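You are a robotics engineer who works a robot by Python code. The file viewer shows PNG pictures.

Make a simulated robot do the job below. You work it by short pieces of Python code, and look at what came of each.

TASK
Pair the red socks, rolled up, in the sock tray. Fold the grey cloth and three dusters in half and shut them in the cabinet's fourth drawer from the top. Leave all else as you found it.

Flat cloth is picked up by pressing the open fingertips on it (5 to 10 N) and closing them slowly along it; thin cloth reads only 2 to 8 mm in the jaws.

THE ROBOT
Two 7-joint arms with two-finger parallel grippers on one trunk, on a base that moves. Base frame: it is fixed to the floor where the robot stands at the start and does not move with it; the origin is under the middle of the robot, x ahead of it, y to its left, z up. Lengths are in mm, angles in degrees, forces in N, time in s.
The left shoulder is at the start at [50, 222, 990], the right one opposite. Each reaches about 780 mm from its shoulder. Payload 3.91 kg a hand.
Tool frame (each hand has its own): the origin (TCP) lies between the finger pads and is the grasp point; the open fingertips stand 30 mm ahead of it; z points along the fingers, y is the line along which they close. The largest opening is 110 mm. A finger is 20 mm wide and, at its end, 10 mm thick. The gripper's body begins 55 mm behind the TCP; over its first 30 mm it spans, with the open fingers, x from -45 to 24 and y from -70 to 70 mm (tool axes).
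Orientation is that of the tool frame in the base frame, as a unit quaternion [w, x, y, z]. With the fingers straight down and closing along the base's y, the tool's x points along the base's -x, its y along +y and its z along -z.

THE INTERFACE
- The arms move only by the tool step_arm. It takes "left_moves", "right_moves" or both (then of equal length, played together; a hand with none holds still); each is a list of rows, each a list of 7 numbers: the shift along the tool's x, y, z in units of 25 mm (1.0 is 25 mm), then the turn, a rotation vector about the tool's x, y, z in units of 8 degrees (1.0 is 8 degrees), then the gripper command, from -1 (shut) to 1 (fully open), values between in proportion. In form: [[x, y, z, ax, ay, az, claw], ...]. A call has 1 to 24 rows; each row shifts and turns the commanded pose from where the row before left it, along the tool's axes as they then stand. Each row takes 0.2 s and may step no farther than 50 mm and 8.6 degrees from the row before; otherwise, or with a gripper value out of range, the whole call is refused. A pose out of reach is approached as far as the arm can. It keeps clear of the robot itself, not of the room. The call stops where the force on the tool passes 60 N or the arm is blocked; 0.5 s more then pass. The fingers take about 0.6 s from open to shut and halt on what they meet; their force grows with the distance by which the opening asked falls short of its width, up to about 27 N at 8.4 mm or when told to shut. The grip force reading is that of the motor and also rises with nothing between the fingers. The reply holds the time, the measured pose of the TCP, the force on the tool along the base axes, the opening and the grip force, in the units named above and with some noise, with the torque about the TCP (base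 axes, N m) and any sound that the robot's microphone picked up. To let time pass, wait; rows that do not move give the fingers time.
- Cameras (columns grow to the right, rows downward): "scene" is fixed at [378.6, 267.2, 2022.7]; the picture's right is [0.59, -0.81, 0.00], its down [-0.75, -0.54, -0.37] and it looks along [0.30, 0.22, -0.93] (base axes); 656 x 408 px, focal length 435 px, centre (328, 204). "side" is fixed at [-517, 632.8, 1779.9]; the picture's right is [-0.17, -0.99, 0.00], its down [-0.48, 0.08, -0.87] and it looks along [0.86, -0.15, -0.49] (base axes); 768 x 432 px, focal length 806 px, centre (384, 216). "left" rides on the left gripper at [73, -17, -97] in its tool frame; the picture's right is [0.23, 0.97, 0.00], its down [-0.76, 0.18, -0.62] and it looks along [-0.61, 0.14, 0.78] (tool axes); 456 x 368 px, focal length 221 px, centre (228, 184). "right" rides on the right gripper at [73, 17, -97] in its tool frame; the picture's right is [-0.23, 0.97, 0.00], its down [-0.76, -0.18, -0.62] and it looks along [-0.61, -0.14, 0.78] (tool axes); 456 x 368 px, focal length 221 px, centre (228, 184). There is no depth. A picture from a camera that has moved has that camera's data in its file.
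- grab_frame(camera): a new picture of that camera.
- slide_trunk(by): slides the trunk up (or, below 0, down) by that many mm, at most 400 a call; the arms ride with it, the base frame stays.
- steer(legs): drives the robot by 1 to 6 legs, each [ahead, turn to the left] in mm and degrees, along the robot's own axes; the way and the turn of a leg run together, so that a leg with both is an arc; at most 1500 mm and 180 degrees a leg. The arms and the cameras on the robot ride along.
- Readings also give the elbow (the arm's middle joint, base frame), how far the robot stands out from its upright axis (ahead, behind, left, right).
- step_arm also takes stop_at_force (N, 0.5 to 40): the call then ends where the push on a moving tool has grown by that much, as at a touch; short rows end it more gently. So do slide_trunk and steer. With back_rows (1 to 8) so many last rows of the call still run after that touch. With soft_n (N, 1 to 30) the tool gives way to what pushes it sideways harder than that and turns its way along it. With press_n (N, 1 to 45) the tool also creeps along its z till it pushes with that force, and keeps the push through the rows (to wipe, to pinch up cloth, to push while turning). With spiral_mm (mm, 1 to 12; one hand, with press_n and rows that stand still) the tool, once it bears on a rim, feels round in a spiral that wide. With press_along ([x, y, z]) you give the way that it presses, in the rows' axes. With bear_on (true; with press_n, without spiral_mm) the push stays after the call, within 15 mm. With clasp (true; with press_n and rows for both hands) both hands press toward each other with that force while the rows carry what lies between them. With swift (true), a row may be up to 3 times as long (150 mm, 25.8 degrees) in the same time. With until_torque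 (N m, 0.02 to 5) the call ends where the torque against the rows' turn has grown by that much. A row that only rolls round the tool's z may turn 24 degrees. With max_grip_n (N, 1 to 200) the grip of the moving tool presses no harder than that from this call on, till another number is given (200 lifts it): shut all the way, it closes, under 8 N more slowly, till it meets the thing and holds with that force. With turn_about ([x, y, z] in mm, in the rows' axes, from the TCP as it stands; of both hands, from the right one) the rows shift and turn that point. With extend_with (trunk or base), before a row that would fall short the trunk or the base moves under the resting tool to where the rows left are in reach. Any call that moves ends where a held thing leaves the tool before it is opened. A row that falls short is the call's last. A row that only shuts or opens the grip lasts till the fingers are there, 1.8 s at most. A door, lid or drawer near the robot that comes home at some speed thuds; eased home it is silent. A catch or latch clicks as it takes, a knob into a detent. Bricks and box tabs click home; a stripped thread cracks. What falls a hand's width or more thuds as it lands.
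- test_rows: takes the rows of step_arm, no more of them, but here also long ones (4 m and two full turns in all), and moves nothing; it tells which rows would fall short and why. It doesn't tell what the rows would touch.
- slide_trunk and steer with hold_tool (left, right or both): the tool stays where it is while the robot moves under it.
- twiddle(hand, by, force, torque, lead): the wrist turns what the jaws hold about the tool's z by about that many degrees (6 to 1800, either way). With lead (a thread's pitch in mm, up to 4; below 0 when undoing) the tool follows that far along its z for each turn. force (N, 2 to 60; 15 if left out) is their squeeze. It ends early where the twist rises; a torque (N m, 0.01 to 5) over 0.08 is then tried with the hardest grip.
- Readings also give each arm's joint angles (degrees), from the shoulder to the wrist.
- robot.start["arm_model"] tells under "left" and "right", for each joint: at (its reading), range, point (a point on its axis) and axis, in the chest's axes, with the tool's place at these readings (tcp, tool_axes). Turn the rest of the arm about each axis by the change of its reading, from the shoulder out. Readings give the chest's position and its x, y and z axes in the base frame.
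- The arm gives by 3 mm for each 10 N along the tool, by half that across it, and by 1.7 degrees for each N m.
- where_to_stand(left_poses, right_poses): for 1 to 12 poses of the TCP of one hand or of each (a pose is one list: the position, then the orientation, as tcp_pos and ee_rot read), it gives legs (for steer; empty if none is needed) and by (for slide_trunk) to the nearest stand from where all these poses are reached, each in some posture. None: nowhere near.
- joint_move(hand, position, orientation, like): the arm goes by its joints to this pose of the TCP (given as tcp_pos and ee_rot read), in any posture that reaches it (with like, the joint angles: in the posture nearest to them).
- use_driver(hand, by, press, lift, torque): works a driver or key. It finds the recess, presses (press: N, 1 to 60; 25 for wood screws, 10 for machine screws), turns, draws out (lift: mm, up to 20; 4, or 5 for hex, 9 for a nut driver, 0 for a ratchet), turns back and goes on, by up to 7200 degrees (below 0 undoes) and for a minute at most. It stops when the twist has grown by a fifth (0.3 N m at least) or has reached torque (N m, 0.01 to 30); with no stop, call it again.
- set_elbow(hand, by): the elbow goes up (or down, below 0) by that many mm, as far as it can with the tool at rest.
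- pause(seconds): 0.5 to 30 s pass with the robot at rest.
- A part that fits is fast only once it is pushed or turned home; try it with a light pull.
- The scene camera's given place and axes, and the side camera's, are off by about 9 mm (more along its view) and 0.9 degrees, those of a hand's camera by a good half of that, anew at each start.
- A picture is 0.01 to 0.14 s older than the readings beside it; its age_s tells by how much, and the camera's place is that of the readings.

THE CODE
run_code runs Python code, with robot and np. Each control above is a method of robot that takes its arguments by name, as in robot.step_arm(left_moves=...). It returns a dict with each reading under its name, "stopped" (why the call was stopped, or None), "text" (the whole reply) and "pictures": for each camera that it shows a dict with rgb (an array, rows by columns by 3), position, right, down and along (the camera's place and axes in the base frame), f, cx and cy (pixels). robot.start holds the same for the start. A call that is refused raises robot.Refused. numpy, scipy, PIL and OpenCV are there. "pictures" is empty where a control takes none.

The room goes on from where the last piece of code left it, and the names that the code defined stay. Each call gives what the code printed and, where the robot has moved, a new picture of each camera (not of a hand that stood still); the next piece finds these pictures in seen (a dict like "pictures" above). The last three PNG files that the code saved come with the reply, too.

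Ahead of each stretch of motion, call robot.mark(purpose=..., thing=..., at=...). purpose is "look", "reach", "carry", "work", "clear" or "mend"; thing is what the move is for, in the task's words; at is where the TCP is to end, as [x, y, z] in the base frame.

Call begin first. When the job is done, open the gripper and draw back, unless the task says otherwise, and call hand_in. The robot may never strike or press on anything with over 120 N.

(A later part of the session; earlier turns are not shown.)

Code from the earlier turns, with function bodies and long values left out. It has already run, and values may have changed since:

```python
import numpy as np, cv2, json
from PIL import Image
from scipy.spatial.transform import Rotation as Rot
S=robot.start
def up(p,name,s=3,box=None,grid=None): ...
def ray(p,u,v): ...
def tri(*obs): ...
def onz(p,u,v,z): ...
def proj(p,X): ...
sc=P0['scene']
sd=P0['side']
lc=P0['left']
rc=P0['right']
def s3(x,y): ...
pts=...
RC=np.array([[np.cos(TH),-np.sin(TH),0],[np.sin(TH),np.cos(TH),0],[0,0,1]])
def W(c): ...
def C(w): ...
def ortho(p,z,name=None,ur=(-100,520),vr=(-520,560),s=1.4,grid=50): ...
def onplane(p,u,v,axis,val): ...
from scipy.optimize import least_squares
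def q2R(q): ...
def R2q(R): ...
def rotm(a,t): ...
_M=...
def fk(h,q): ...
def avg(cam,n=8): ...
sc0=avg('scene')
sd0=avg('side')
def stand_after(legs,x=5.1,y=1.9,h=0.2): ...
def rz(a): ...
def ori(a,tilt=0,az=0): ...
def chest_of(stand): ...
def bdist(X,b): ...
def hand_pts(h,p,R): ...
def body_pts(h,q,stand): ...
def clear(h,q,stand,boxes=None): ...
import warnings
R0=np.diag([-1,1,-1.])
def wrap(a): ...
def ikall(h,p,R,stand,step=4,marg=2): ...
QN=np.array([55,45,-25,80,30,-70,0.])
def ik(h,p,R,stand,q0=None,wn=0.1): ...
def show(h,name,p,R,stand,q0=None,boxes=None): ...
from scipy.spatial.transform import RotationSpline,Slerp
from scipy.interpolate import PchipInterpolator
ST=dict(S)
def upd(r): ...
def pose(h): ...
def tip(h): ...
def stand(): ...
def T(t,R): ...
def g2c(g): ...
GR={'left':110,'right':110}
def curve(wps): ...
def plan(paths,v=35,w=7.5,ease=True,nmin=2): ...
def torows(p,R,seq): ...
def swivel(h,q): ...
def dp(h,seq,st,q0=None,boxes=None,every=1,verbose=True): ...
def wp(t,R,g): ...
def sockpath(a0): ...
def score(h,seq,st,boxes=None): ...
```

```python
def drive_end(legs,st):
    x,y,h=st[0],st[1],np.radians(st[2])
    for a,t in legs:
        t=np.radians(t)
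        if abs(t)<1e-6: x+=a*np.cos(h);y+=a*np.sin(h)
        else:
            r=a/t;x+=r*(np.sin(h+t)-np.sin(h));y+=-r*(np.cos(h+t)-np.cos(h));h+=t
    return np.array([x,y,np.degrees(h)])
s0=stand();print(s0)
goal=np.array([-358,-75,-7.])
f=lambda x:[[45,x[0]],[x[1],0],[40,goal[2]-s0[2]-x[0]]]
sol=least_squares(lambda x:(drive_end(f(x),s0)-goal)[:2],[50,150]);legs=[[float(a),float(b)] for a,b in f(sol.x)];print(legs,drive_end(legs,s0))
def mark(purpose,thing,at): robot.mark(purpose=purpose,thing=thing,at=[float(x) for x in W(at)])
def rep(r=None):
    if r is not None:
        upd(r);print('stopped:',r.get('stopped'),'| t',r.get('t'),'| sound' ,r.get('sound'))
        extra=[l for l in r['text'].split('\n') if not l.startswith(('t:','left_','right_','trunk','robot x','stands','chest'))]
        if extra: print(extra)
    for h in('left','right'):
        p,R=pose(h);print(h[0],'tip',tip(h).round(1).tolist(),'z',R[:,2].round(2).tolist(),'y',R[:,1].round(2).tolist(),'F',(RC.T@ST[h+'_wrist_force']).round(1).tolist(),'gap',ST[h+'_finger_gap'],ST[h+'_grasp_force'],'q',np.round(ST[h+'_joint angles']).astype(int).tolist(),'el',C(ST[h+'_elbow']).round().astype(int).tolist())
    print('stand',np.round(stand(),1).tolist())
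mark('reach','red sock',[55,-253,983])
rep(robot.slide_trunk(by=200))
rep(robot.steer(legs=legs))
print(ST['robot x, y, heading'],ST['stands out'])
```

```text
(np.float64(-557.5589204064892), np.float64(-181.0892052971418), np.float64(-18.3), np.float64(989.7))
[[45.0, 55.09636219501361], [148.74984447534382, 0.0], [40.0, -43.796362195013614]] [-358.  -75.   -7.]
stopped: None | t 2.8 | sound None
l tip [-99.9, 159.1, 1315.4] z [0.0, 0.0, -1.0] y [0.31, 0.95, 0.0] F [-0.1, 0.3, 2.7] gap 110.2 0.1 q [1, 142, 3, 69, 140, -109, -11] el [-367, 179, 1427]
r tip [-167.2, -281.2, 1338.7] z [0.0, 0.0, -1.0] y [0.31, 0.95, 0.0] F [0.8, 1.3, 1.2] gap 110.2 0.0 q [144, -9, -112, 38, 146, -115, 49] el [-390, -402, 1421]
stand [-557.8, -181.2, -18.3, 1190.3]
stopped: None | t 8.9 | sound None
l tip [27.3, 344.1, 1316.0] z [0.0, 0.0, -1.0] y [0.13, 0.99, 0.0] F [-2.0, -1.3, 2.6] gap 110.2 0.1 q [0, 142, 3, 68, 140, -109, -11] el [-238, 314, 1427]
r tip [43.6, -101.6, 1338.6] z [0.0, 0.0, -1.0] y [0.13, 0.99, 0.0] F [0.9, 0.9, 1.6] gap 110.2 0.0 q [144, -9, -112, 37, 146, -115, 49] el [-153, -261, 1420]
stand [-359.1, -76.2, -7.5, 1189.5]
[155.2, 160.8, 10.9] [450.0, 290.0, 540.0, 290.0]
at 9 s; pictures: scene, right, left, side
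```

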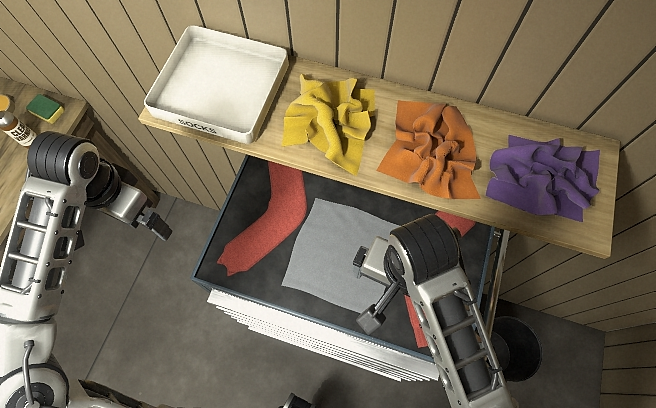

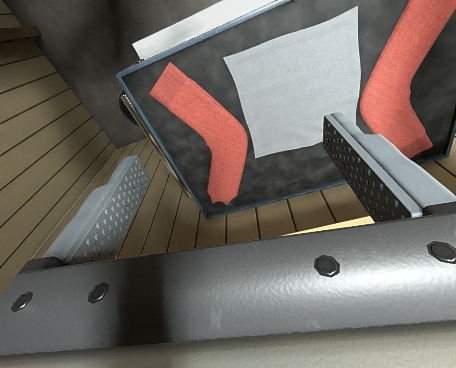

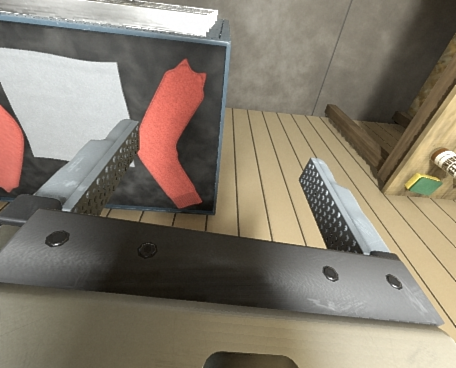

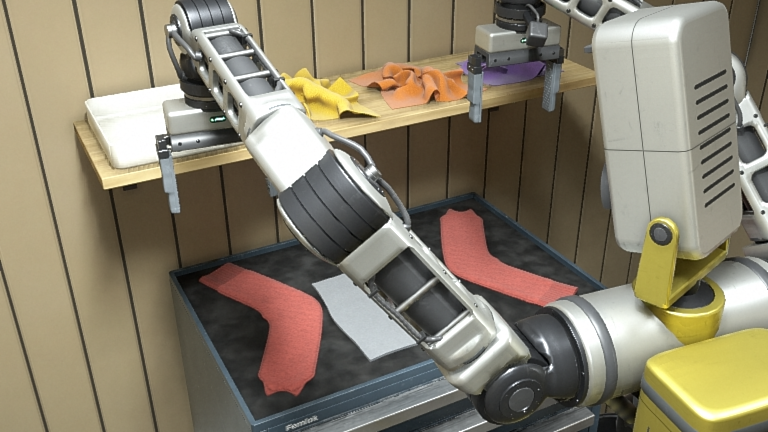

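```python
rc1=avg('right',5);lc1=avg('left',5);sc1=avg('scene',3);sd1=avg('side',3)
a=ortho(rc1,952,None,(-60,480),(-380,380),1.7);b=ortho(lc1,952,None,(-60,480),(-380,380),1.7)
Image.fromarray(a).save('a.png');Image.fromarray(b).save('b.png')
# overlay predicted finger boxes in fixed cameras
def draw_hand(im,p,h,s,box,col=(0,255,0)):
    tp=np.array(ST[h+'_tcp_pos']);R=q2R(ST[h+'_ee_rot']);g=ST[h+'_finger_gap']/2
    for sg in (-1,1):
        c=[tp+R@np.array([x,sg*y,30]) for x,y in ((-10,g),(10,g),(10,g+10),(-10,g+10))]
        uv=np.array([(proj(p,X)-box[:2])*s for X in c]).round().astype(np.int32);cv2.polylines(im,[uv],True,col,1)
def crop(p,box,s,hands=('left','right')):
    im=cv2.resize(np.ascontiguousarray(p['rgb'][box[1]:box[3],box[0]:box[2]]),None,fx=s,fy=s,interpolation=cv2.INTER_CUBIC)
    for h in hands: draw_hand(im,p,h,s,np.array(box))
    return im
ims=[crop(sd1,(140,160,300,230),5),crop(sd1,(440,70,600,140),5),crop(sc1,(90,180,250,250),5),crop(sc1,(320,225,480,295),5)]
Image.fromarray(np.vstack([np.hstack(ims[:2]),np.hstack(ims[2:])])).save('c.png')
```

```text
at 9 s; pictures: a.png, b.png, c.png
```

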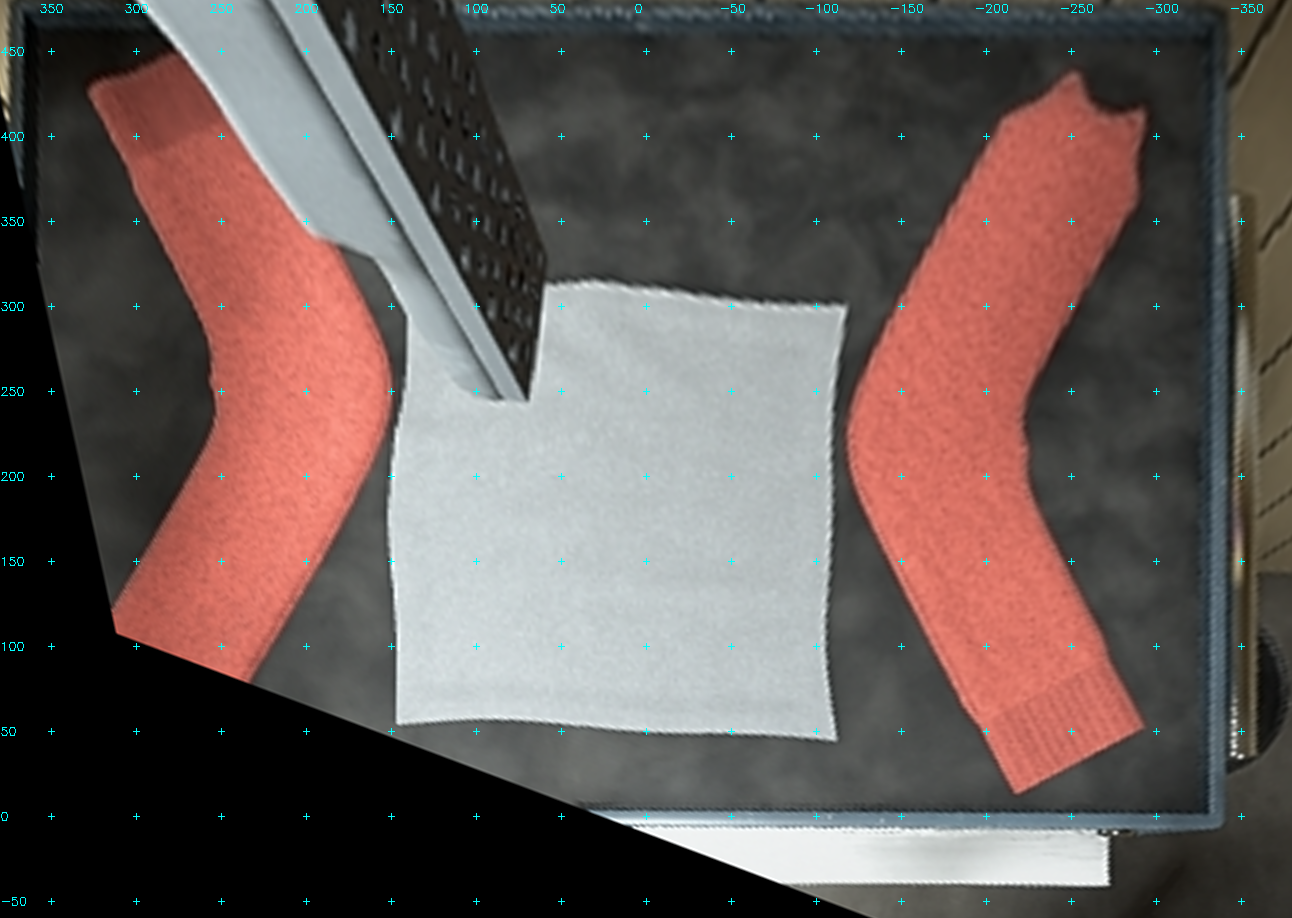

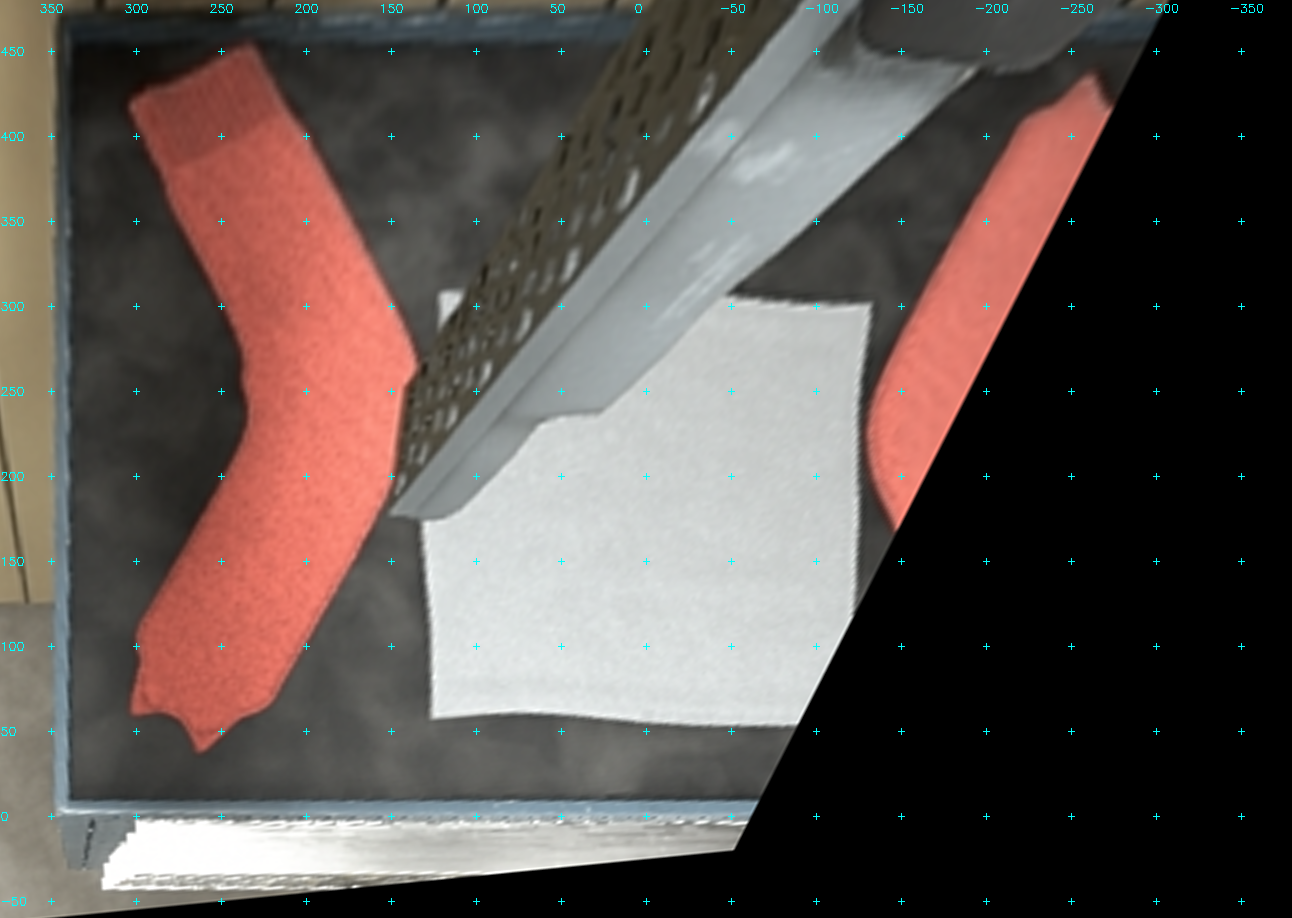

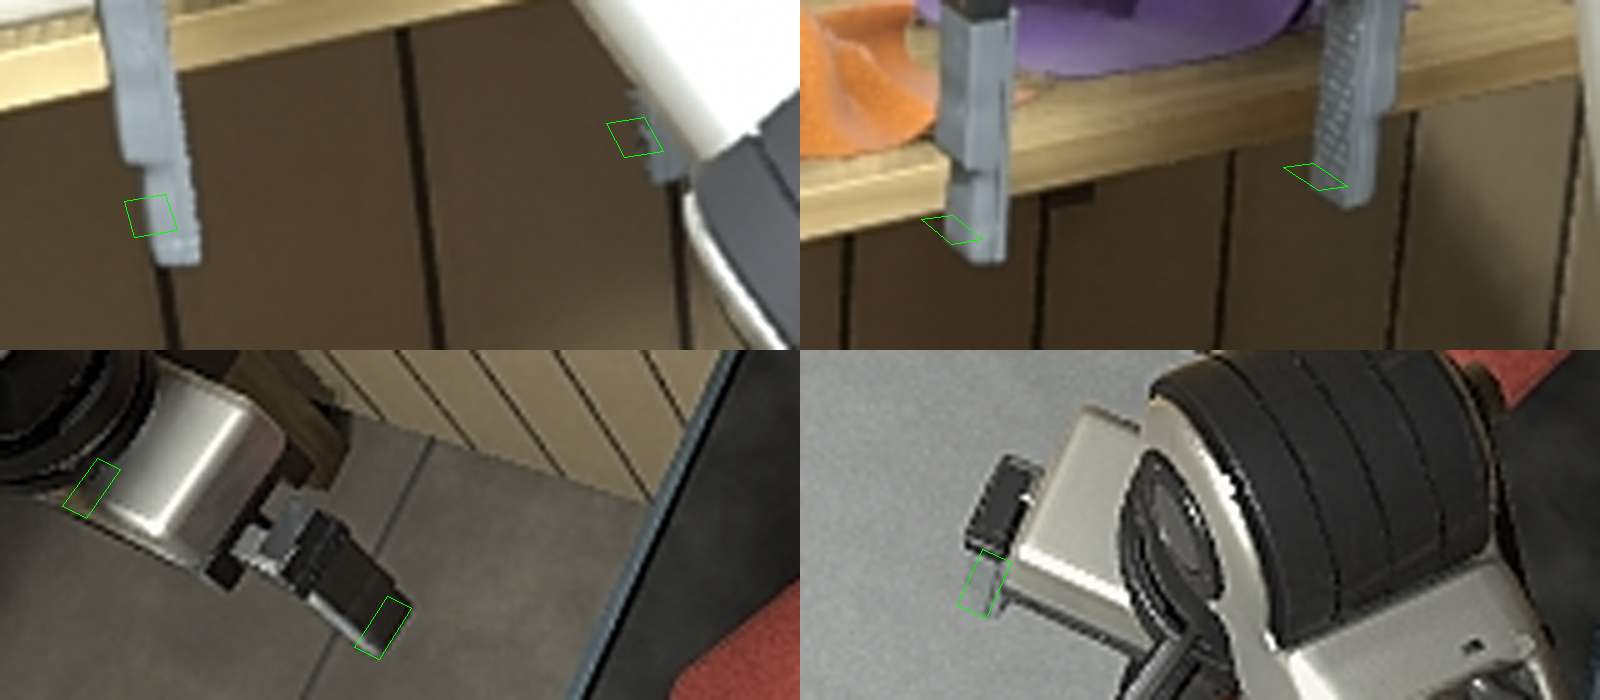

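```python
def o2px(p,X,Y,ur,vr,s=1.7,z=952): return proj(p,W([ur[1]-(Y+.5)/s,vr[1]-(X+.5)/s,z]))
OBS=[] # (camname,pic,pointname,u,v)
def addo(cam,p,d,ur,vr):
    for k,(X,Y) in d.items(): OBS.append((cam,p,k,*o2px(p,X,Y,ur,vr)))
A1=((-100,520),(-400,400));A2=((-60,480),(-380,380))
addo('scene',sc,dict(cFL=(463,789),cFR=(890,806),cBL=(474,367),cBR=(901,381),Ra=(1067,858),Rb=(1190,795),Lta=(164,778),Ltb=(234,821),kFL=(85,881),kFR=(1272,893)),*A1)
addo('side',sd,dict(cFL=(469,797),cBL=(480,378),Ra=(1066,861),Rb=(1197,784),Lta=(173,795),Ltb=(240,831),Lca=(175,195),Lcb=(291,138),Rta=(1119,169),Rtb=(1189,204)),*A1)
addo('right',rc1,dict(cFL=(397,724),cFR=(837,741),cBR=(848,305),Ra=(1017,794),Rb=(1144,726),Rta=(1076,70),Rtb=(1146,109),Lca=(88,90),kFR=(1226,829)),*A2)
addo('left',lc1,dict(cFL=(431,718),cBR=(872,303),cBL=(439,292),Lta=(131,712),Ltb=(200,753),Lca=(129,102),Lcb=(250,42),Rta=(1091,72),kFL=(56,815)),*A2)
OBS+=[('left',lc,'cFL',661/3,563/3),('left',lc,'kFL',240+1006/8,40+882/8),('left',lc,'Ra',15/3,555/3),('right',rc,'Ra',260+516/8,140+180/8),('right',rc,'Rb',260+248/8,140+455/8),('right',rc,'kFR',225+244/8,55+1048/8),('side',sd,'kFL',251.5,425),('side',sd,'kFR',400+868/4,200+383/4)]
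for k in ('shelf FL','shelf FR','yel FL','yel FR','or FL','or FR','or BL','pu FR'):
    for p,u,v in pts[k]: OBS.append(('scene' if p is sc else 'side',p,k,u,v))
KN={}
def fingerpt(h,sg,src=ST): return np.array(src[h+'_tcp_pos'])+q2R(src[h+'_ee_rot'])@np.array([0,sg*60,30])
for nm,cam,p,h,sg,du in [('f1','side',sd1,'left',1,(4.7,5.9)),('f2','side',sd1,'right',1,(5.2,4.2)),('f3','side',sd1,'right',-1,(5.6,3.8)),('f4','scene',sc1,'left',-1,(0,-0.5))]:
    KN[nm]=fingerpt(h,sg);OBS.append((cam,p,nm,*(proj(p,KN[nm])+du)))
CAL={c:np.zeros(6) for c in('scene','side','left','right')}
def fix(p,cam,x=None):
    x=CAL[cam] if x is None else x
    B=np.stack([p['right'],p['down'],p['along']],1);B2=B@Rot.from_rotvec(np.radians(x[3:])).as_matrix()
    q=dict(p);q['position']=np.array(p['position'])+B@x[:3];q['right'],q['down'],q['along']=B2.T;return q
def ba():
    names=sorted({o[2] for o in OBS}-set(KN));X0=np.array([tri(*[(o[1],o[3],o[4]) for o in OBS if o[2]==n])[0] for n in names]);cams=list(CAL)
    def res(x):
        c={k:x[6*i:6*i+6] for i,k in enumerate(cams)};X=dict(zip(names,x[24:].reshape(-1,3)));X.update(KN);r=[]
        for cam,p,n,u,v in OBS: r+=list((proj(fix(p,cam,c[cam]),X[n])-[u,v])/0.7)
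        for k in cams: r+=list(c[k]/(np.array([5,5,8,.55,.55,.55])*(1 if k in('scene','side') else .55)))
        zs=[X[n][2] for n in('cFL','cFR','cBL','cBR')];r+=list((np.array(zs)-np.mean(zs))/1.0);r.append((X['kFL'][2]-X['kFR'][2])/0.7)
        zs=[X[n][2] for n in('shelf FL','shelf FR','yel FL','or FL','or FR','or BL','pu FR')];r+=list((np.array(zs)-np.mean(zs))/1.5)
        for n,z in ZK.items(): r.append((X[n][2]-z)/0.7)
        return np.array(r)
    s=least_squares(res,np.r_[np.zeros(24),X0.ravel()],loss='soft_l1')
    for i,k in enumerate(cams): CAL[k]=s.x[6*i:6*i+6];print(k,CAL[k].round(2))
    print('rms',np.sqrt((s.fun[:2*len(OBS)]**2).mean())*.7)
    return {n:C(x) for n,x in zip(names,s.x[24:].reshape(-1,3))}
ZK={}
PT=ba()
for k,v in PT.items(): print(k,v.round(1))
for h,p in (('left',lc1),('right',rc1)):
    q=fix(p,h);tp=np.array(ST[h+'_tcp_pos']);R=q2R(ST[h+'_ee_rot'])
    im=cv2.resize(np.ascontiguousarray(p['rgb'][100:280,40:420]),None,fx=4,fy=4,interpolation=cv2.INTER_CUBIC);draw_hand(im,q,h,4,np.array([40,100]));draw_hand(im,p,h,4,np.array([40,100]),(255,0,0));Image.fromarray(im).save(h+'.png')
```

```text
scene [ 1.64  6.49 12.19  0.48 -0.46 -0.22]
side [ 0.26 -2.81  2.62  0.2  -0.39  0.27]
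left [-0.32  0.47  0.64 -0.14  0.09  0.21]
right [-0.26 -0.16 13.94  0.09 -0.   -0.14]
rms 0.3484307401444503
Lca [409.8 305.  964.3]
Lcb [450.2 234.8 958.8]
Lta [ 61.2 304.2 958.8]
Ltb [ 37.3 264.8 960.4]
Ra [  18.4 -216.   961.2]
Rb [  55.7 -286.2  966.4]
Rta [ 428.  -249.2  960.3]
Rtb [ 404.6 -288.2  961.8]
cBL [300.7 126.8 963.1]
cBR [ 293.  -119.9  963.1]
cFL [ 56.3 132.5 962.7]
cFR [  47.9 -114.5  963. ]
kFL [  1.7 347.8 969. ]
kFR [  -1.2 -329.2  969. ]
or BL [ 421.4  -15.9 1288.3]
or FL [ 257.8  -18.1 1289.3]
or FR [ 260.5 -209.7 1289.1]
pu FR [ 271.7 -388.4 1289.1]
shelf FL [ 226.4  456.9 1287.4]
shelf FR [ 227.9 -440.2 1288. ]
yel FL [ 253.1  167.4 1289. ]
yel FR [ 237.    14.5 1289.8]
at 9 s; pictures: left.png, right.png
```

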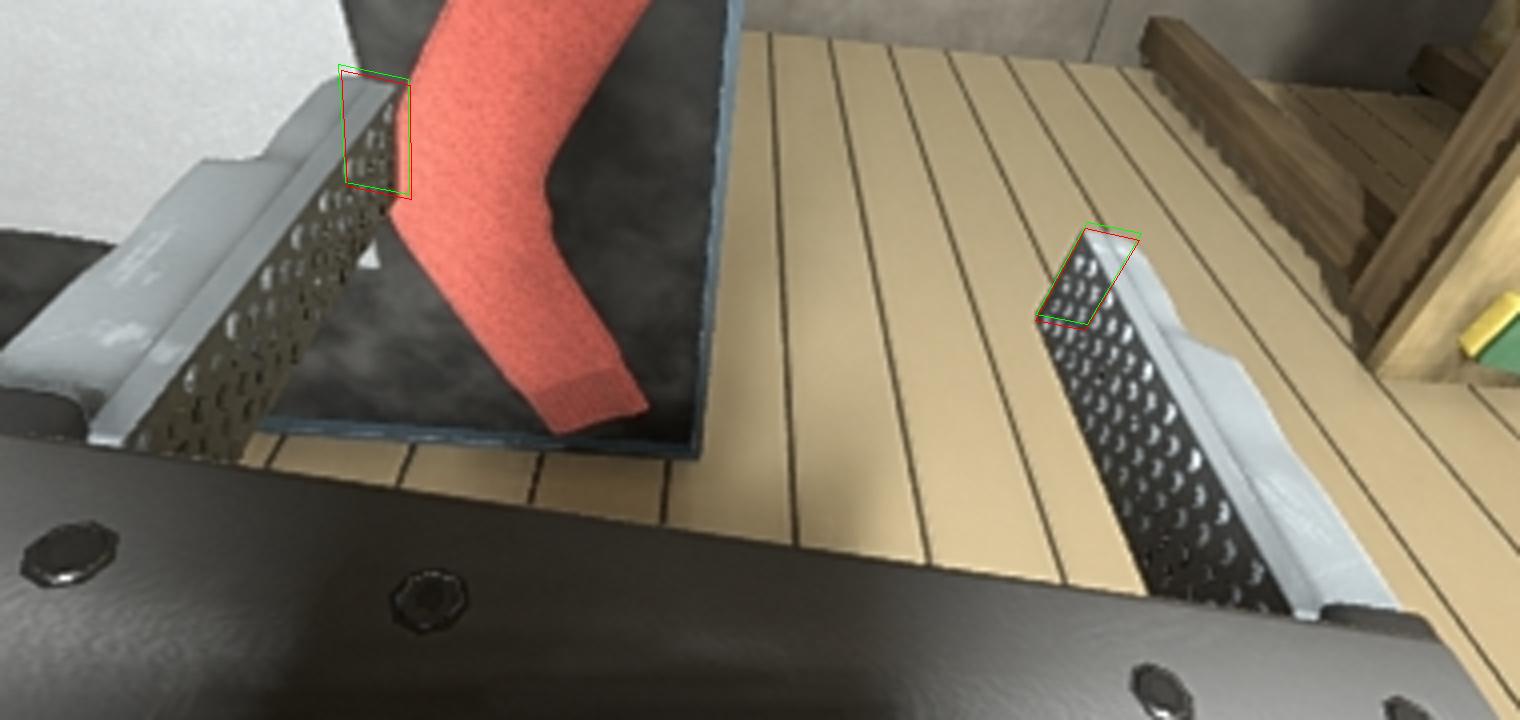

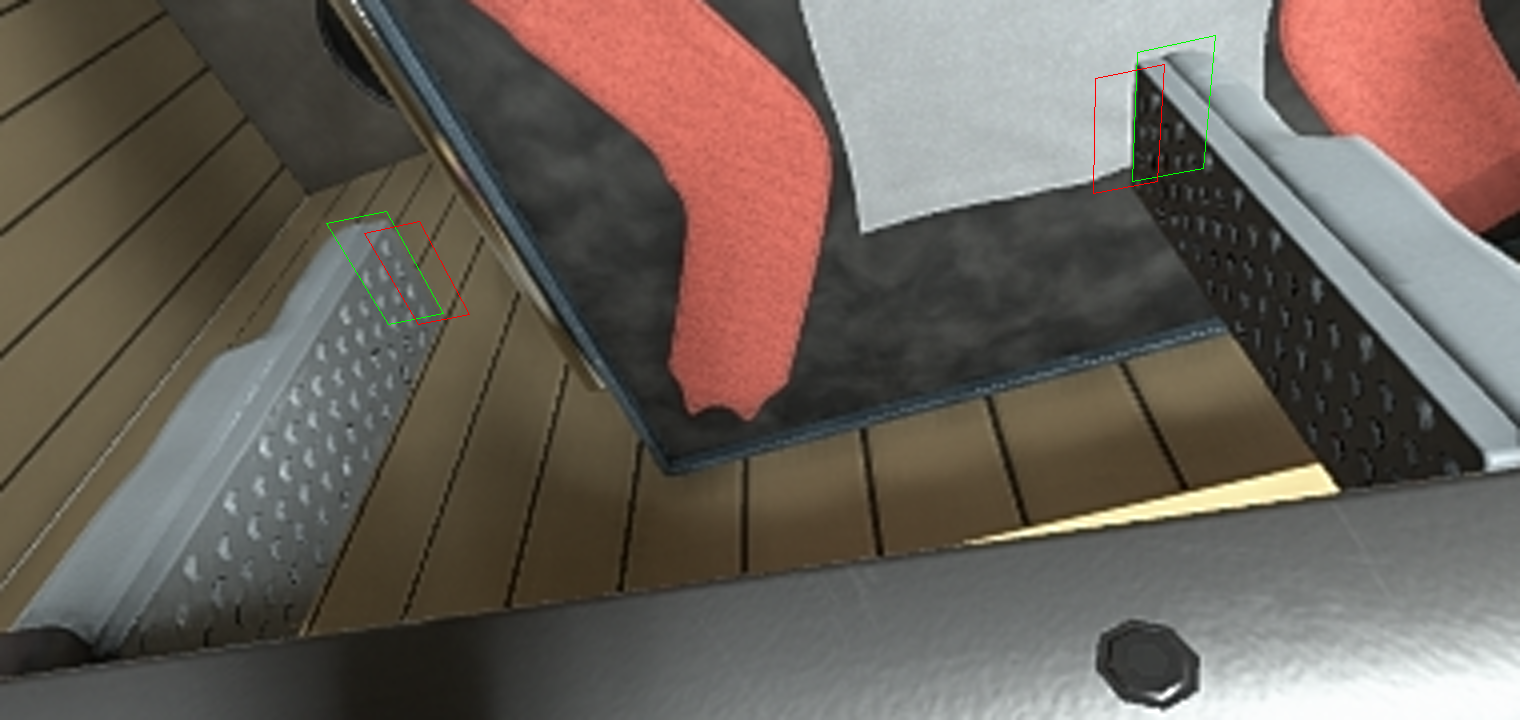

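```python
def fpt(h,x,y): return np.array(ST[h+'_tcp_pos'])+q2R(ST[h+'_ee_rot'])@np.array([x,y,30])
for nm,h,p,x,y,X,Y in [('l1','left',lc1,10,-55,406,83),('l2','left',lc1,10,55,1085,231),('r1','right',rc1,10,55,1137,63),('r2','right',rc1,10,-55,387,218)]:
    KN[nm]=fpt(h,x,y);OBS.append((h,p,nm,40+(X+.5)/4,100+(Y+.5)/4))
PT=ba()
for k,v in PT.items(): print(k,v.round(1))
def cam(name,n=4): return fix(avg(name,n),name)
ZT=960.
SC0=fix(sc0,'scene');SD0=fix(sd0,'side')
ortho(fix(lc1,'left'),ZT+4,'a.png',(-30,480),(100,380),2.2)
ortho(fix(rc1,'right'),ZT+4,'b.png',(-30,480),(-360,-80),2.2)
BOX={'shelf':([224,-445,1262],[470,460,1290]),'tray':([238,226,1290],[460,452,1340]),'top':([-2,-331,0],[462,349,961]),'handles':([-42,-285,300],[0,300,938]),'wall':([470,-2000,0],[600,2000,2500])}
```

```text
scene [ 1.97  5.57 12.65  0.39 -0.5  -0.21]
side [ 0.78 -4.28  1.97  0.12 -0.41  0.24]
left [-0.16 -0.58  0.93 -0.14  0.1   0.16]
right [-4.200e-01 -1.650e+00  1.379e+01  1.000e-02  2.000e-02 -1.500e-01]
rms 0.35853041111128936
Lca [409.2 305.4 963.6]
Lcb [449.8 235.2 957.9]
Lta [ 60.4 304.4 958.5]
Ltb [ 36.6 265.  960.1]
Ra [  17.9 -215.7  960.6]
Rb [  55.1 -285.9  965.9]
Rta [ 428.1 -249.3  959.1]
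Rtb [ 405.1 -288.5  960.2]
cBL [300.1 127.1 962.5]
cBR [ 292.6 -119.6  962.5]
cFL [ 55.6 132.7 962.1]
cFR [  47.3 -114.3  962.3]
kFL [9.000e-01 3.479e+02 9.686e+02]
kFR [  -1.8 -328.9  968.7]
or BL [ 421.1  -15.6 1287.7]
or FL [ 257.6  -17.9 1288.8]
or FR [ 260.4 -209.4 1288.6]
pu FR [ 271.5 -388.1 1288.6]
shelf FL [ 226.3  457.2 1287. ]
shelf FR [ 227.8 -439.9 1287.5]
yel FL [ 253.   167.6 1288.5]
yel FR [ 236.8   14.7 1289.4]
at 9 s; pictures: a.png, b.png
```

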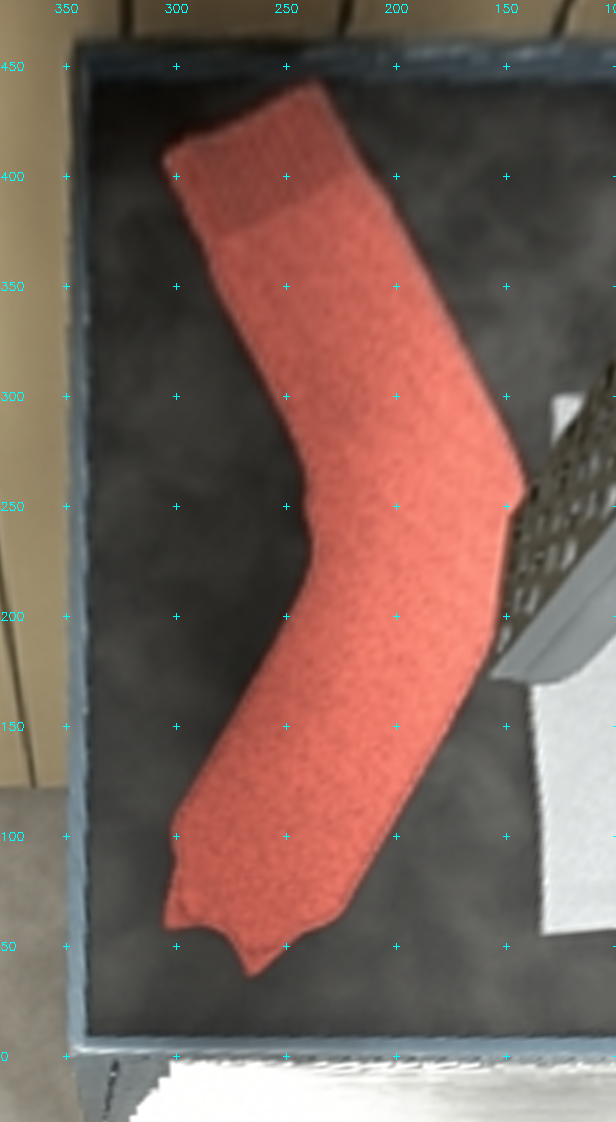

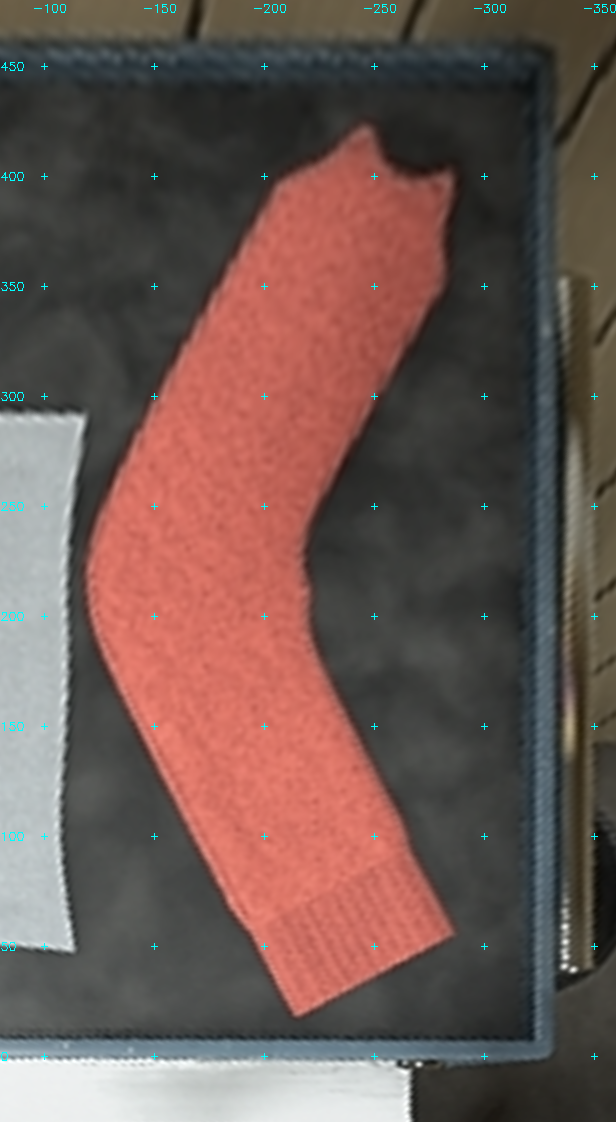

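```python
def here(h): p,R=pose(h);return (p,R,GR[h])
def sockpath(a0):
    a1=a0+166
    return [wp([63,-237,963],ori(a0),0),wp([65,-235,1110],ori(a0+15,10,-50),0),wp([60,-205,1300],ori(a0+55,28,-50),0),wp([55,-70,1385],ori(a0+115,35,-35),0),wp([45,180,1385],ori(a1,50,5),0),
      wp([145,203,1245],ori(a1,70,10),0),wp([240,226,1150],ori(a1,80,13),0),wp([320,245,1070],ori(a1,70,13),0),wp([400,262,1005],ori(a1,45,15),0)]
st=stand();qL=np.array(ST['left_joint angles']);qR=np.array(ST['right_joint angles'])
app=plan({'left':[here('left'),wp([55,-60,1130],ori(45),60),wp([63,-237,985],ori(27),44)],'right':[here('right'),wp([-40,-380,1200],ori(120),110),wp([-120,-480,1080],ori(170),110)]})
print(len(app['left']))
dp('left',app['left']+plan({'left':sockpath(27)})['left'],st,qL,every=3)
dp('right',app['right'],st,qR,every=3)
rows={h+'_moves':torows(*pose(h),s) for h,s in app.items()}
print(robot.test_rows(**{k:v[:24] for k,v in rows.items()})['text'])
```

```text
21
0 [29, 324, 1340] [1, 140, 9, 72, 138, -109, -7] sw 120 {}
3 [36, 226, 1306] [-5, 136, 28, 88, 137, -105, 8] sw 115 {}
6 [43, 130, 1265] [-13, 142, 35, 97, 141, -94, 12] sw 126 {}
9 [49, 37, 1217] [129, 41, -98, 100, 122, -102, 32] sw 101 {}
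12 [55, -53, 1164] [118, 27, -95, 97, 116, -95, 33] sw 104 {}
15 [59, -138, 1104] [105, 13, -89, 88, 105, -94, 31] sw 97 {}
18 [62, -207, 1044] [94, 0, -87, 76, 93, -94, 24] sw 90 {}
21 [63, -237, 1014] [89, -6, -86, 70, 87, -92, 21] sw 87 {}
24 [62, -233, 1116] [102, -2, -82, 75, 95, -93, 34] sw 91 {}
27 [59, -222, 1219] [110, 2, -74, 76, 97, -96, 50] sw 90 {}
30 [53, -203, 1306] [121, 6, -73, 76, 102, -94, 69] sw 94 {}
33 [48, -171, 1358] [128, 11, -74, 76, 106, -94, 88] sw 98 {}
36 [45, -125, 1394] [135, 18, -77, 78, 110, -94, 107] sw 101 {}
39 [41, -59, 1410] [143, 28, -85, 84, 115, -93, 125] sw 104 {}
42 [33, 40, 1409] [146, 43, -83, 96, 109, -100, 142] sw 92 {}
45 [24, 143, 1407] [146, 56, -80, 105, 99, -110, 152] sw 74 {}
48 [50, 189, 1356] [140, 69, -81, 123, 81, -104, 157] sw 73 {}
51 [107, 196, 1270] [106, 77, -69, 135, 53, -91, 160] sw 76 {}
54 [173, 211, 1193] [70, 76, -58, 131, 20, -78, 165] sw 80 {}
57 [246, 228, 1121] [54, 68, -52, 115, 7, -66, 165] sw 77 {}
60 [324, 246, 1058] [51, 51, -41, 88, 19, -61, 141] sw 62 {}
63 [380, 257, 1026] [66, 37, -42, 55, 33, -64, 119] sw 52 {}
max joint step 141.0 min clear {'shelf': (53, 56), 'tray': (81, 63), 'top': (53, 62), 'handles': (82, 61), 'wall': (74, 63)}
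0 [42, -117, 1365] [146, -6, -116, 43, 150, -112, 48] sw 142 {}
3 [29, -189, 1341] [148, 11, -115, 65, 145, -106, 45] sw 133 {}
6 [11, -256, 1311] [153, 23, -122, 81, 145, -100, 33] sw 130 {}
9 [-12, -319, 1274] [154, 37, -124, 95, 138, -98, 22] sw 120 {}
12 [-38, -376, 1233] [155, 51, -126, 105, 130, -99, 8] sw 108 {}
15 [-70, -426, 1185] [145, 69, -116, 115, 118, -106, -9] sw 90 {}
18 [-104, -464, 1134] [9, 119, 4, 123, 121, -86, -46] sw 109 {}
20 [-120, -480, 1110] [19, 113, -7, 126, 115, -87, -58] sw 104 {}
max joint step 113.0 min clear {'shelf': (177, 7), 'tray': (323, 0), 'top': (238, 20), 'handles': (277, 20), 'wall': (375, 0)}
left hand would fall short: row 12, 13, 14, 15, 16, 17, 18, 19, 20, 21 (row 12: joint 2 at its end (1 is at the shoulder); short by 10.0 mm and 1.0 degrees; another posture of the arm reaches the last pose; with extend_with the robot looks for a place from which the rows are in reach)
at 9 s; pictures: scene, side
```

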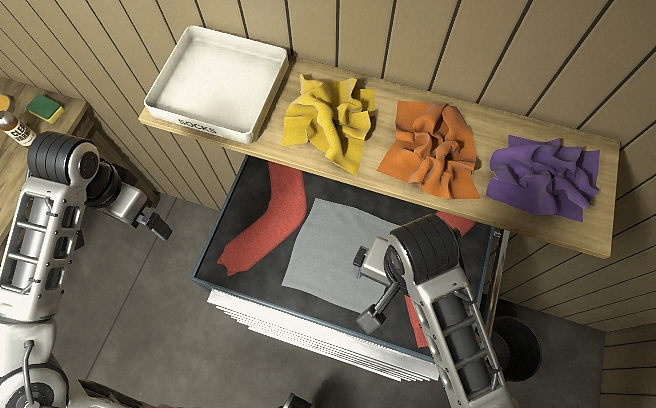

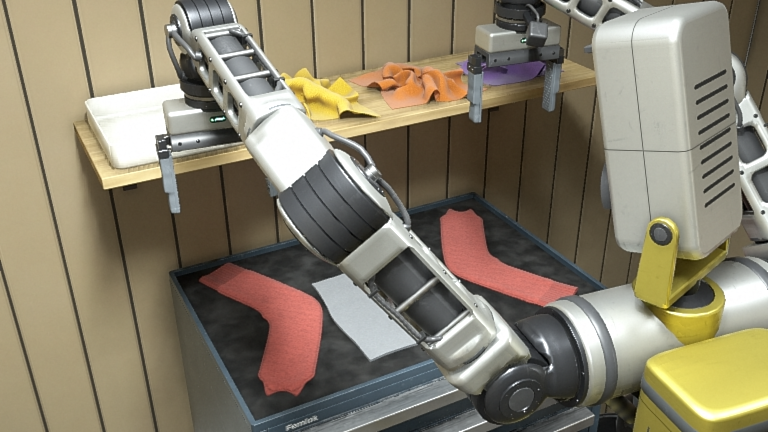

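```python
def run(seqs,test=True,**kw):
    """execute sampled sequences (<=24 rows a call)"""
    n=len(next(iter(seqs.values())));k=int(np.ceil(n/24));cuts=np.linspace(0,n,k+1).round().astype(int);r=None
    for a,b in zip(cuts[:-1],cuts[1:]):
        rows={h+'_moves':torows(*pose(h),s[a:b]) for h,s in seqs.items()}
        if test:
            t=robot.test_rows(**rows)['text']
            if 'every row is in reach' not in t: print('NOT RUN',a,b,t);return None
        r=upd(robot.step_arm(**rows,**kw))
        for h,s in seqs.items(): GR[h]=s[b-1][2]
        if r['stopped']: break
    rep(r);return r
def go(left=None,right=None,v=35,w=7.5,ease=True,**kw):
    paths={h:[here(h)]+p for h,p in (('left',left),('right',right)) if p}
    return run(plan(paths,v,w,ease),**kw)
def test(left=None,right=None,v=35,w=7.5):
    paths={h:[here(h)]+p for h,p in (('left',left),('right',right)) if p};seqs=plan(paths,v,w)
    n=len(next(iter(seqs.values())));idx=np.unique(np.linspace(0,n-1,min(n,24)).round().astype(int))
    print(n,'rows:',robot.test_rows(**{h+'_moves':torows(*pose(h),[s[i] for i in idx]) for h,s in seqs.items()})['text']);return seqs
mark('clear','make room for the left hand at the red sock',[-80,-480,1150])
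go(right=[wp([-10,-330,1230],ori(118),110),wp([-80,-480,1120],ori(160),110)],v=42)
qt=ik('left',T([63,-237,1030],ori(27)),ori(27),stand(),np.array([89,-6,-86,70,87,-92,21.]));print(qt.round())
qL=np.array(ST['left_joint angles']);c,Rc=chest_of(stand())
for t in np.linspace(0,1,9):
    q=qL+(qt-qL)*t;print(round(t,2),(c+Rc@fk('left',q)[0]).round(),clear('left',q,stand()))
```

```text
stopped: None | t 11.8 | sound None
["right joints allow a turn about the tool's z of: [210.0, -130.0]"]
l tip [27.4, 344.1, 1315.9] z [0.0, 0.0, -1.0] y [0.13, 0.99, 0.0] F [0.4, -0.6, 2.1] gap 110.2 0.0 q [0, 143, 3, 68, 140, -109, -11] el [-238, 314, 1426]
r tip [-80.2, -480.0, 1119.6] z [0.0, -0.0, -1.0] y [-0.94, 0.34, -0.0] F [1.3, 2.2, 2.5] gap 110.2 0.0 q [141, 80, -115, 115, 109, -109, -41] el [-325, -596, 1240]
stand [-359.0, -75.9, -7.5, 1189.1]
[ 92.  -8. -80.  67.  88. -99.  19.]
0.0 [  28.  344. 1346.] {'shelf': 180, 'tray': 167, 'top': 299, 'handles': 286, 'wall': 388}
0.12 [   4.  433. 1263.] {'shelf': 178, 'tray': 187, 'top': 299, 'handles': 286, 'wall': 419}
0.25 [  12.  452. 1150.] {'shelf': 159, 'tray': 174, 'top': 269, 'handles': 286, 'wall': 404}
0.38 [  52.  399. 1046.] {'shelf': 131, 'tray': 157, 'top': 150, 'handles': 205, 'wall': 357}
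0.5 [104. 289. 983.] {'shelf': 113, 'tray': 144, 'top': 23, 'handles': 124, 'wall': 278}
0.62 [143. 147. 968.] {'shelf': 106, 'tray': 136, 'top': -5, 'handles': 96, 'wall': 213}
0.75 [149.  -0. 991.] {'shelf': 67, 'tray': 153, 'top': 30, 'handles': 105, 'wall': 196}
0.88 [ 120. -132. 1028.] {'shelf': 26, 'tray': 212, 'top': 92, 'handles': 150, 'wall': 239}
1.0 [  63. -237. 1060.] {'shelf': 113, 'tray': 252, 'top': 154, 'handles': 177, 'wall': 324}
at 12 s; pictures: scene, right, side
```

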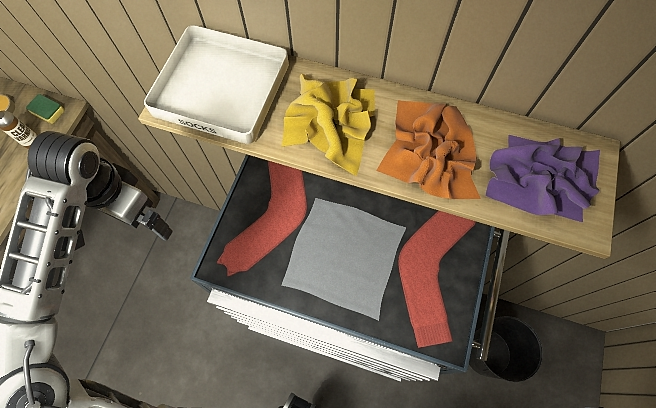

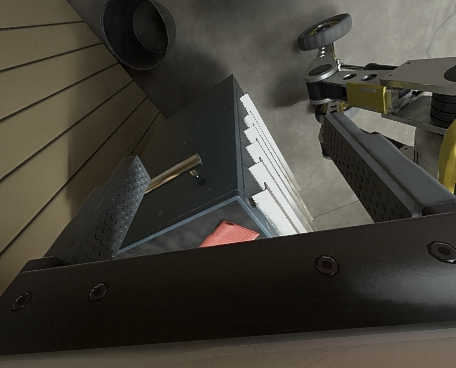

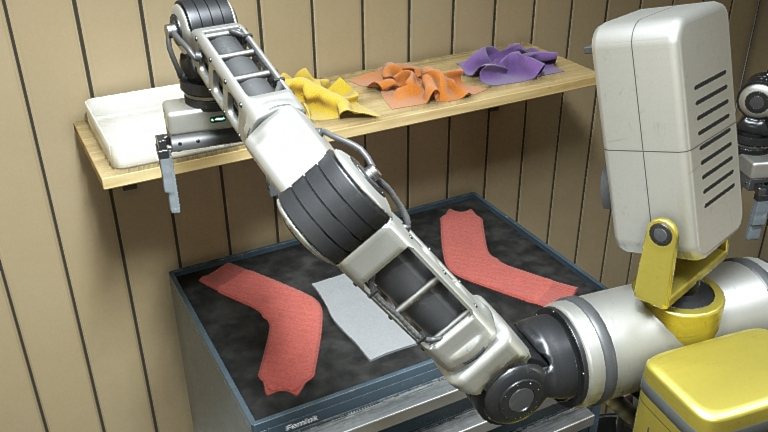

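```python
rc2=cam('right',5);im=np.clip(rc2['rgb'].astype(float)*1.6,0,255).astype('u1');up(im,'a.png',6,(215,0,456,240),20)
st=stand();c,Rc=chest_of(st)
for tgt,a in (([40,100,1200],62),([45,0,1170],52),([50,-80,1140],44),([55,-150,1130],38)):
    R=ori(a);Q=ikall('left',T(tgt,R),R,st,step=8,marg=6);Q=Q[(Q[:,1]<85)&(Q[:,5]<0)]
    best=None
    for qt in Q:
        tr=[qL+(qt-qL)*t for t in np.linspace(0,1,11)];X=np.array([c+Rc@fk('left',q)[0] for q in tr])
        d=X[-1]-X[0];d/=np.linalg.norm(d);dev=np.linalg.norm(np.cross(X-X[0],d),axis=1).max()
        cl=min(min(clear('left',q,st).values()) for q in tr)
        print(tgt,qt.round().astype(int).tolist(),'dev',round(dev),'zmin',round(X[:,2].min()),'clear',cl)
```

```text
[40, 100, 1200] [133, 51, -100, 103, 122, -107, 34] dev 183 zmin 1149 clear 82
[40, 100, 1200] [143, 49, -112, 103, 126, -101, 31] dev 188 zmin 1145 clear 77
[40, 100, 1200] [151, 46, -123, 103, 131, -96, 27] dev 191 zmin 1140 clear 72
[40, 100, 1200] [157, 42, -133, 103, 135, -92, 22] dev 193 zmin 1136 clear 67
[45, 0, 1170] [117, 36, -86, 100, 116, -105, 39] dev 193 zmin 1126 clear 52
[45, 0, 1170] [125, 36, -95, 100, 120, -100, 36] dev 194 zmin 1129 clear 50
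[45, 0, 1170] [132, 34, -105, 100, 125, -94, 32] dev 194 zmin 1128 clear 47
[45, 0, 1170] [139, 33, -114, 100, 130, -89, 28] dev 195 zmin 1128 clear 44
[45, 0, 1170] [145, 30, -122, 100, 135, -85, 24] dev 194 zmin 1128 clear 40
[45, 0, 1170] [150, 26, -130, 100, 141, -81, 20] dev 193 zmin 1129 clear 37
[45, 0, 1170] [155, 22, -137, 100, 147, -77, 14] dev 191 zmin 1131 clear 33
[50, -80, 1140] [107, 21, -80, 93, 108, -105, 37] dev 219 zmin 1092 clear 16
[50, -80, 1140] [114, 22, -87, 93, 113, -100, 35] dev 216 zmin 1098 clear 15
[50, -80, 1140] [120, 22, -95, 93, 118, -94, 33] dev 214 zmin 1102 clear 15
[50, -80, 1140] [126, 21, -103, 93, 123, -89, 30] dev 212 zmin 1104 clear 13
[50, -80, 1140] [132, 19, -111, 93, 129, -85, 26] dev 211 zmin 1108 clear 12
[50, -80, 1140] [137, 17, -118, 93, 135, -80, 22] dev 208 zmin 1111 clear 11
[50, -80, 1140] [142, 14, -125, 93, 141, -76, 18] dev 205 zmin 1115 clear 10
[50, -80, 1140] [147, 10, -132, 93, 148, -73, 13] dev 201 zmin 1120 clear 10
[50, -80, 1140] [151, 6, -138, 93, 155, -70, 7] dev 196 zmin 1121 clear 10
[55, -150, 1130] [102, 8, -75, 81, 100, -108, 33] dev 251 zmin 1063 clear -9
[55, -150, 1130] [107, 9, -82, 81, 106, -103, 31] dev 245 zmin 1071 clear -10
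[55, -150, 1130] [113, 9, -89, 81, 112, -98, 30] dev 239 zmin 1076 clear -14
[55, -150, 1130] [118, 9, -96, 81, 117, -93, 27] dev 236 zmin 1081 clear -16
[55, -150, 1130] [123, 8, -103, 81, 123, -88, 25] dev 233 zmin 1086 clear -18
[55, -150, 1130] [128, 7, -109, 81, 130, -84, 22] dev 230 zmin 1091 clear -19
[55, -150, 1130] [133, 5, -116, 81, 136, -80, 18] dev 227 zmin 1096 clear -19
[55, -150, 1130] [137, 2, -122, 81, 143, -77, 14] dev 223 zmin 1101 clear -19
[55, -150, 1130] [141, -1, -129, 81, 150, -74, 9] dev 219 zmin 1107 clear -18
[55, -150, 1130] [145, -4, -135, 81, 157, -71, 4] dev 214 zmin 1109 clear -16
at 12 s; pictures: a.png
```

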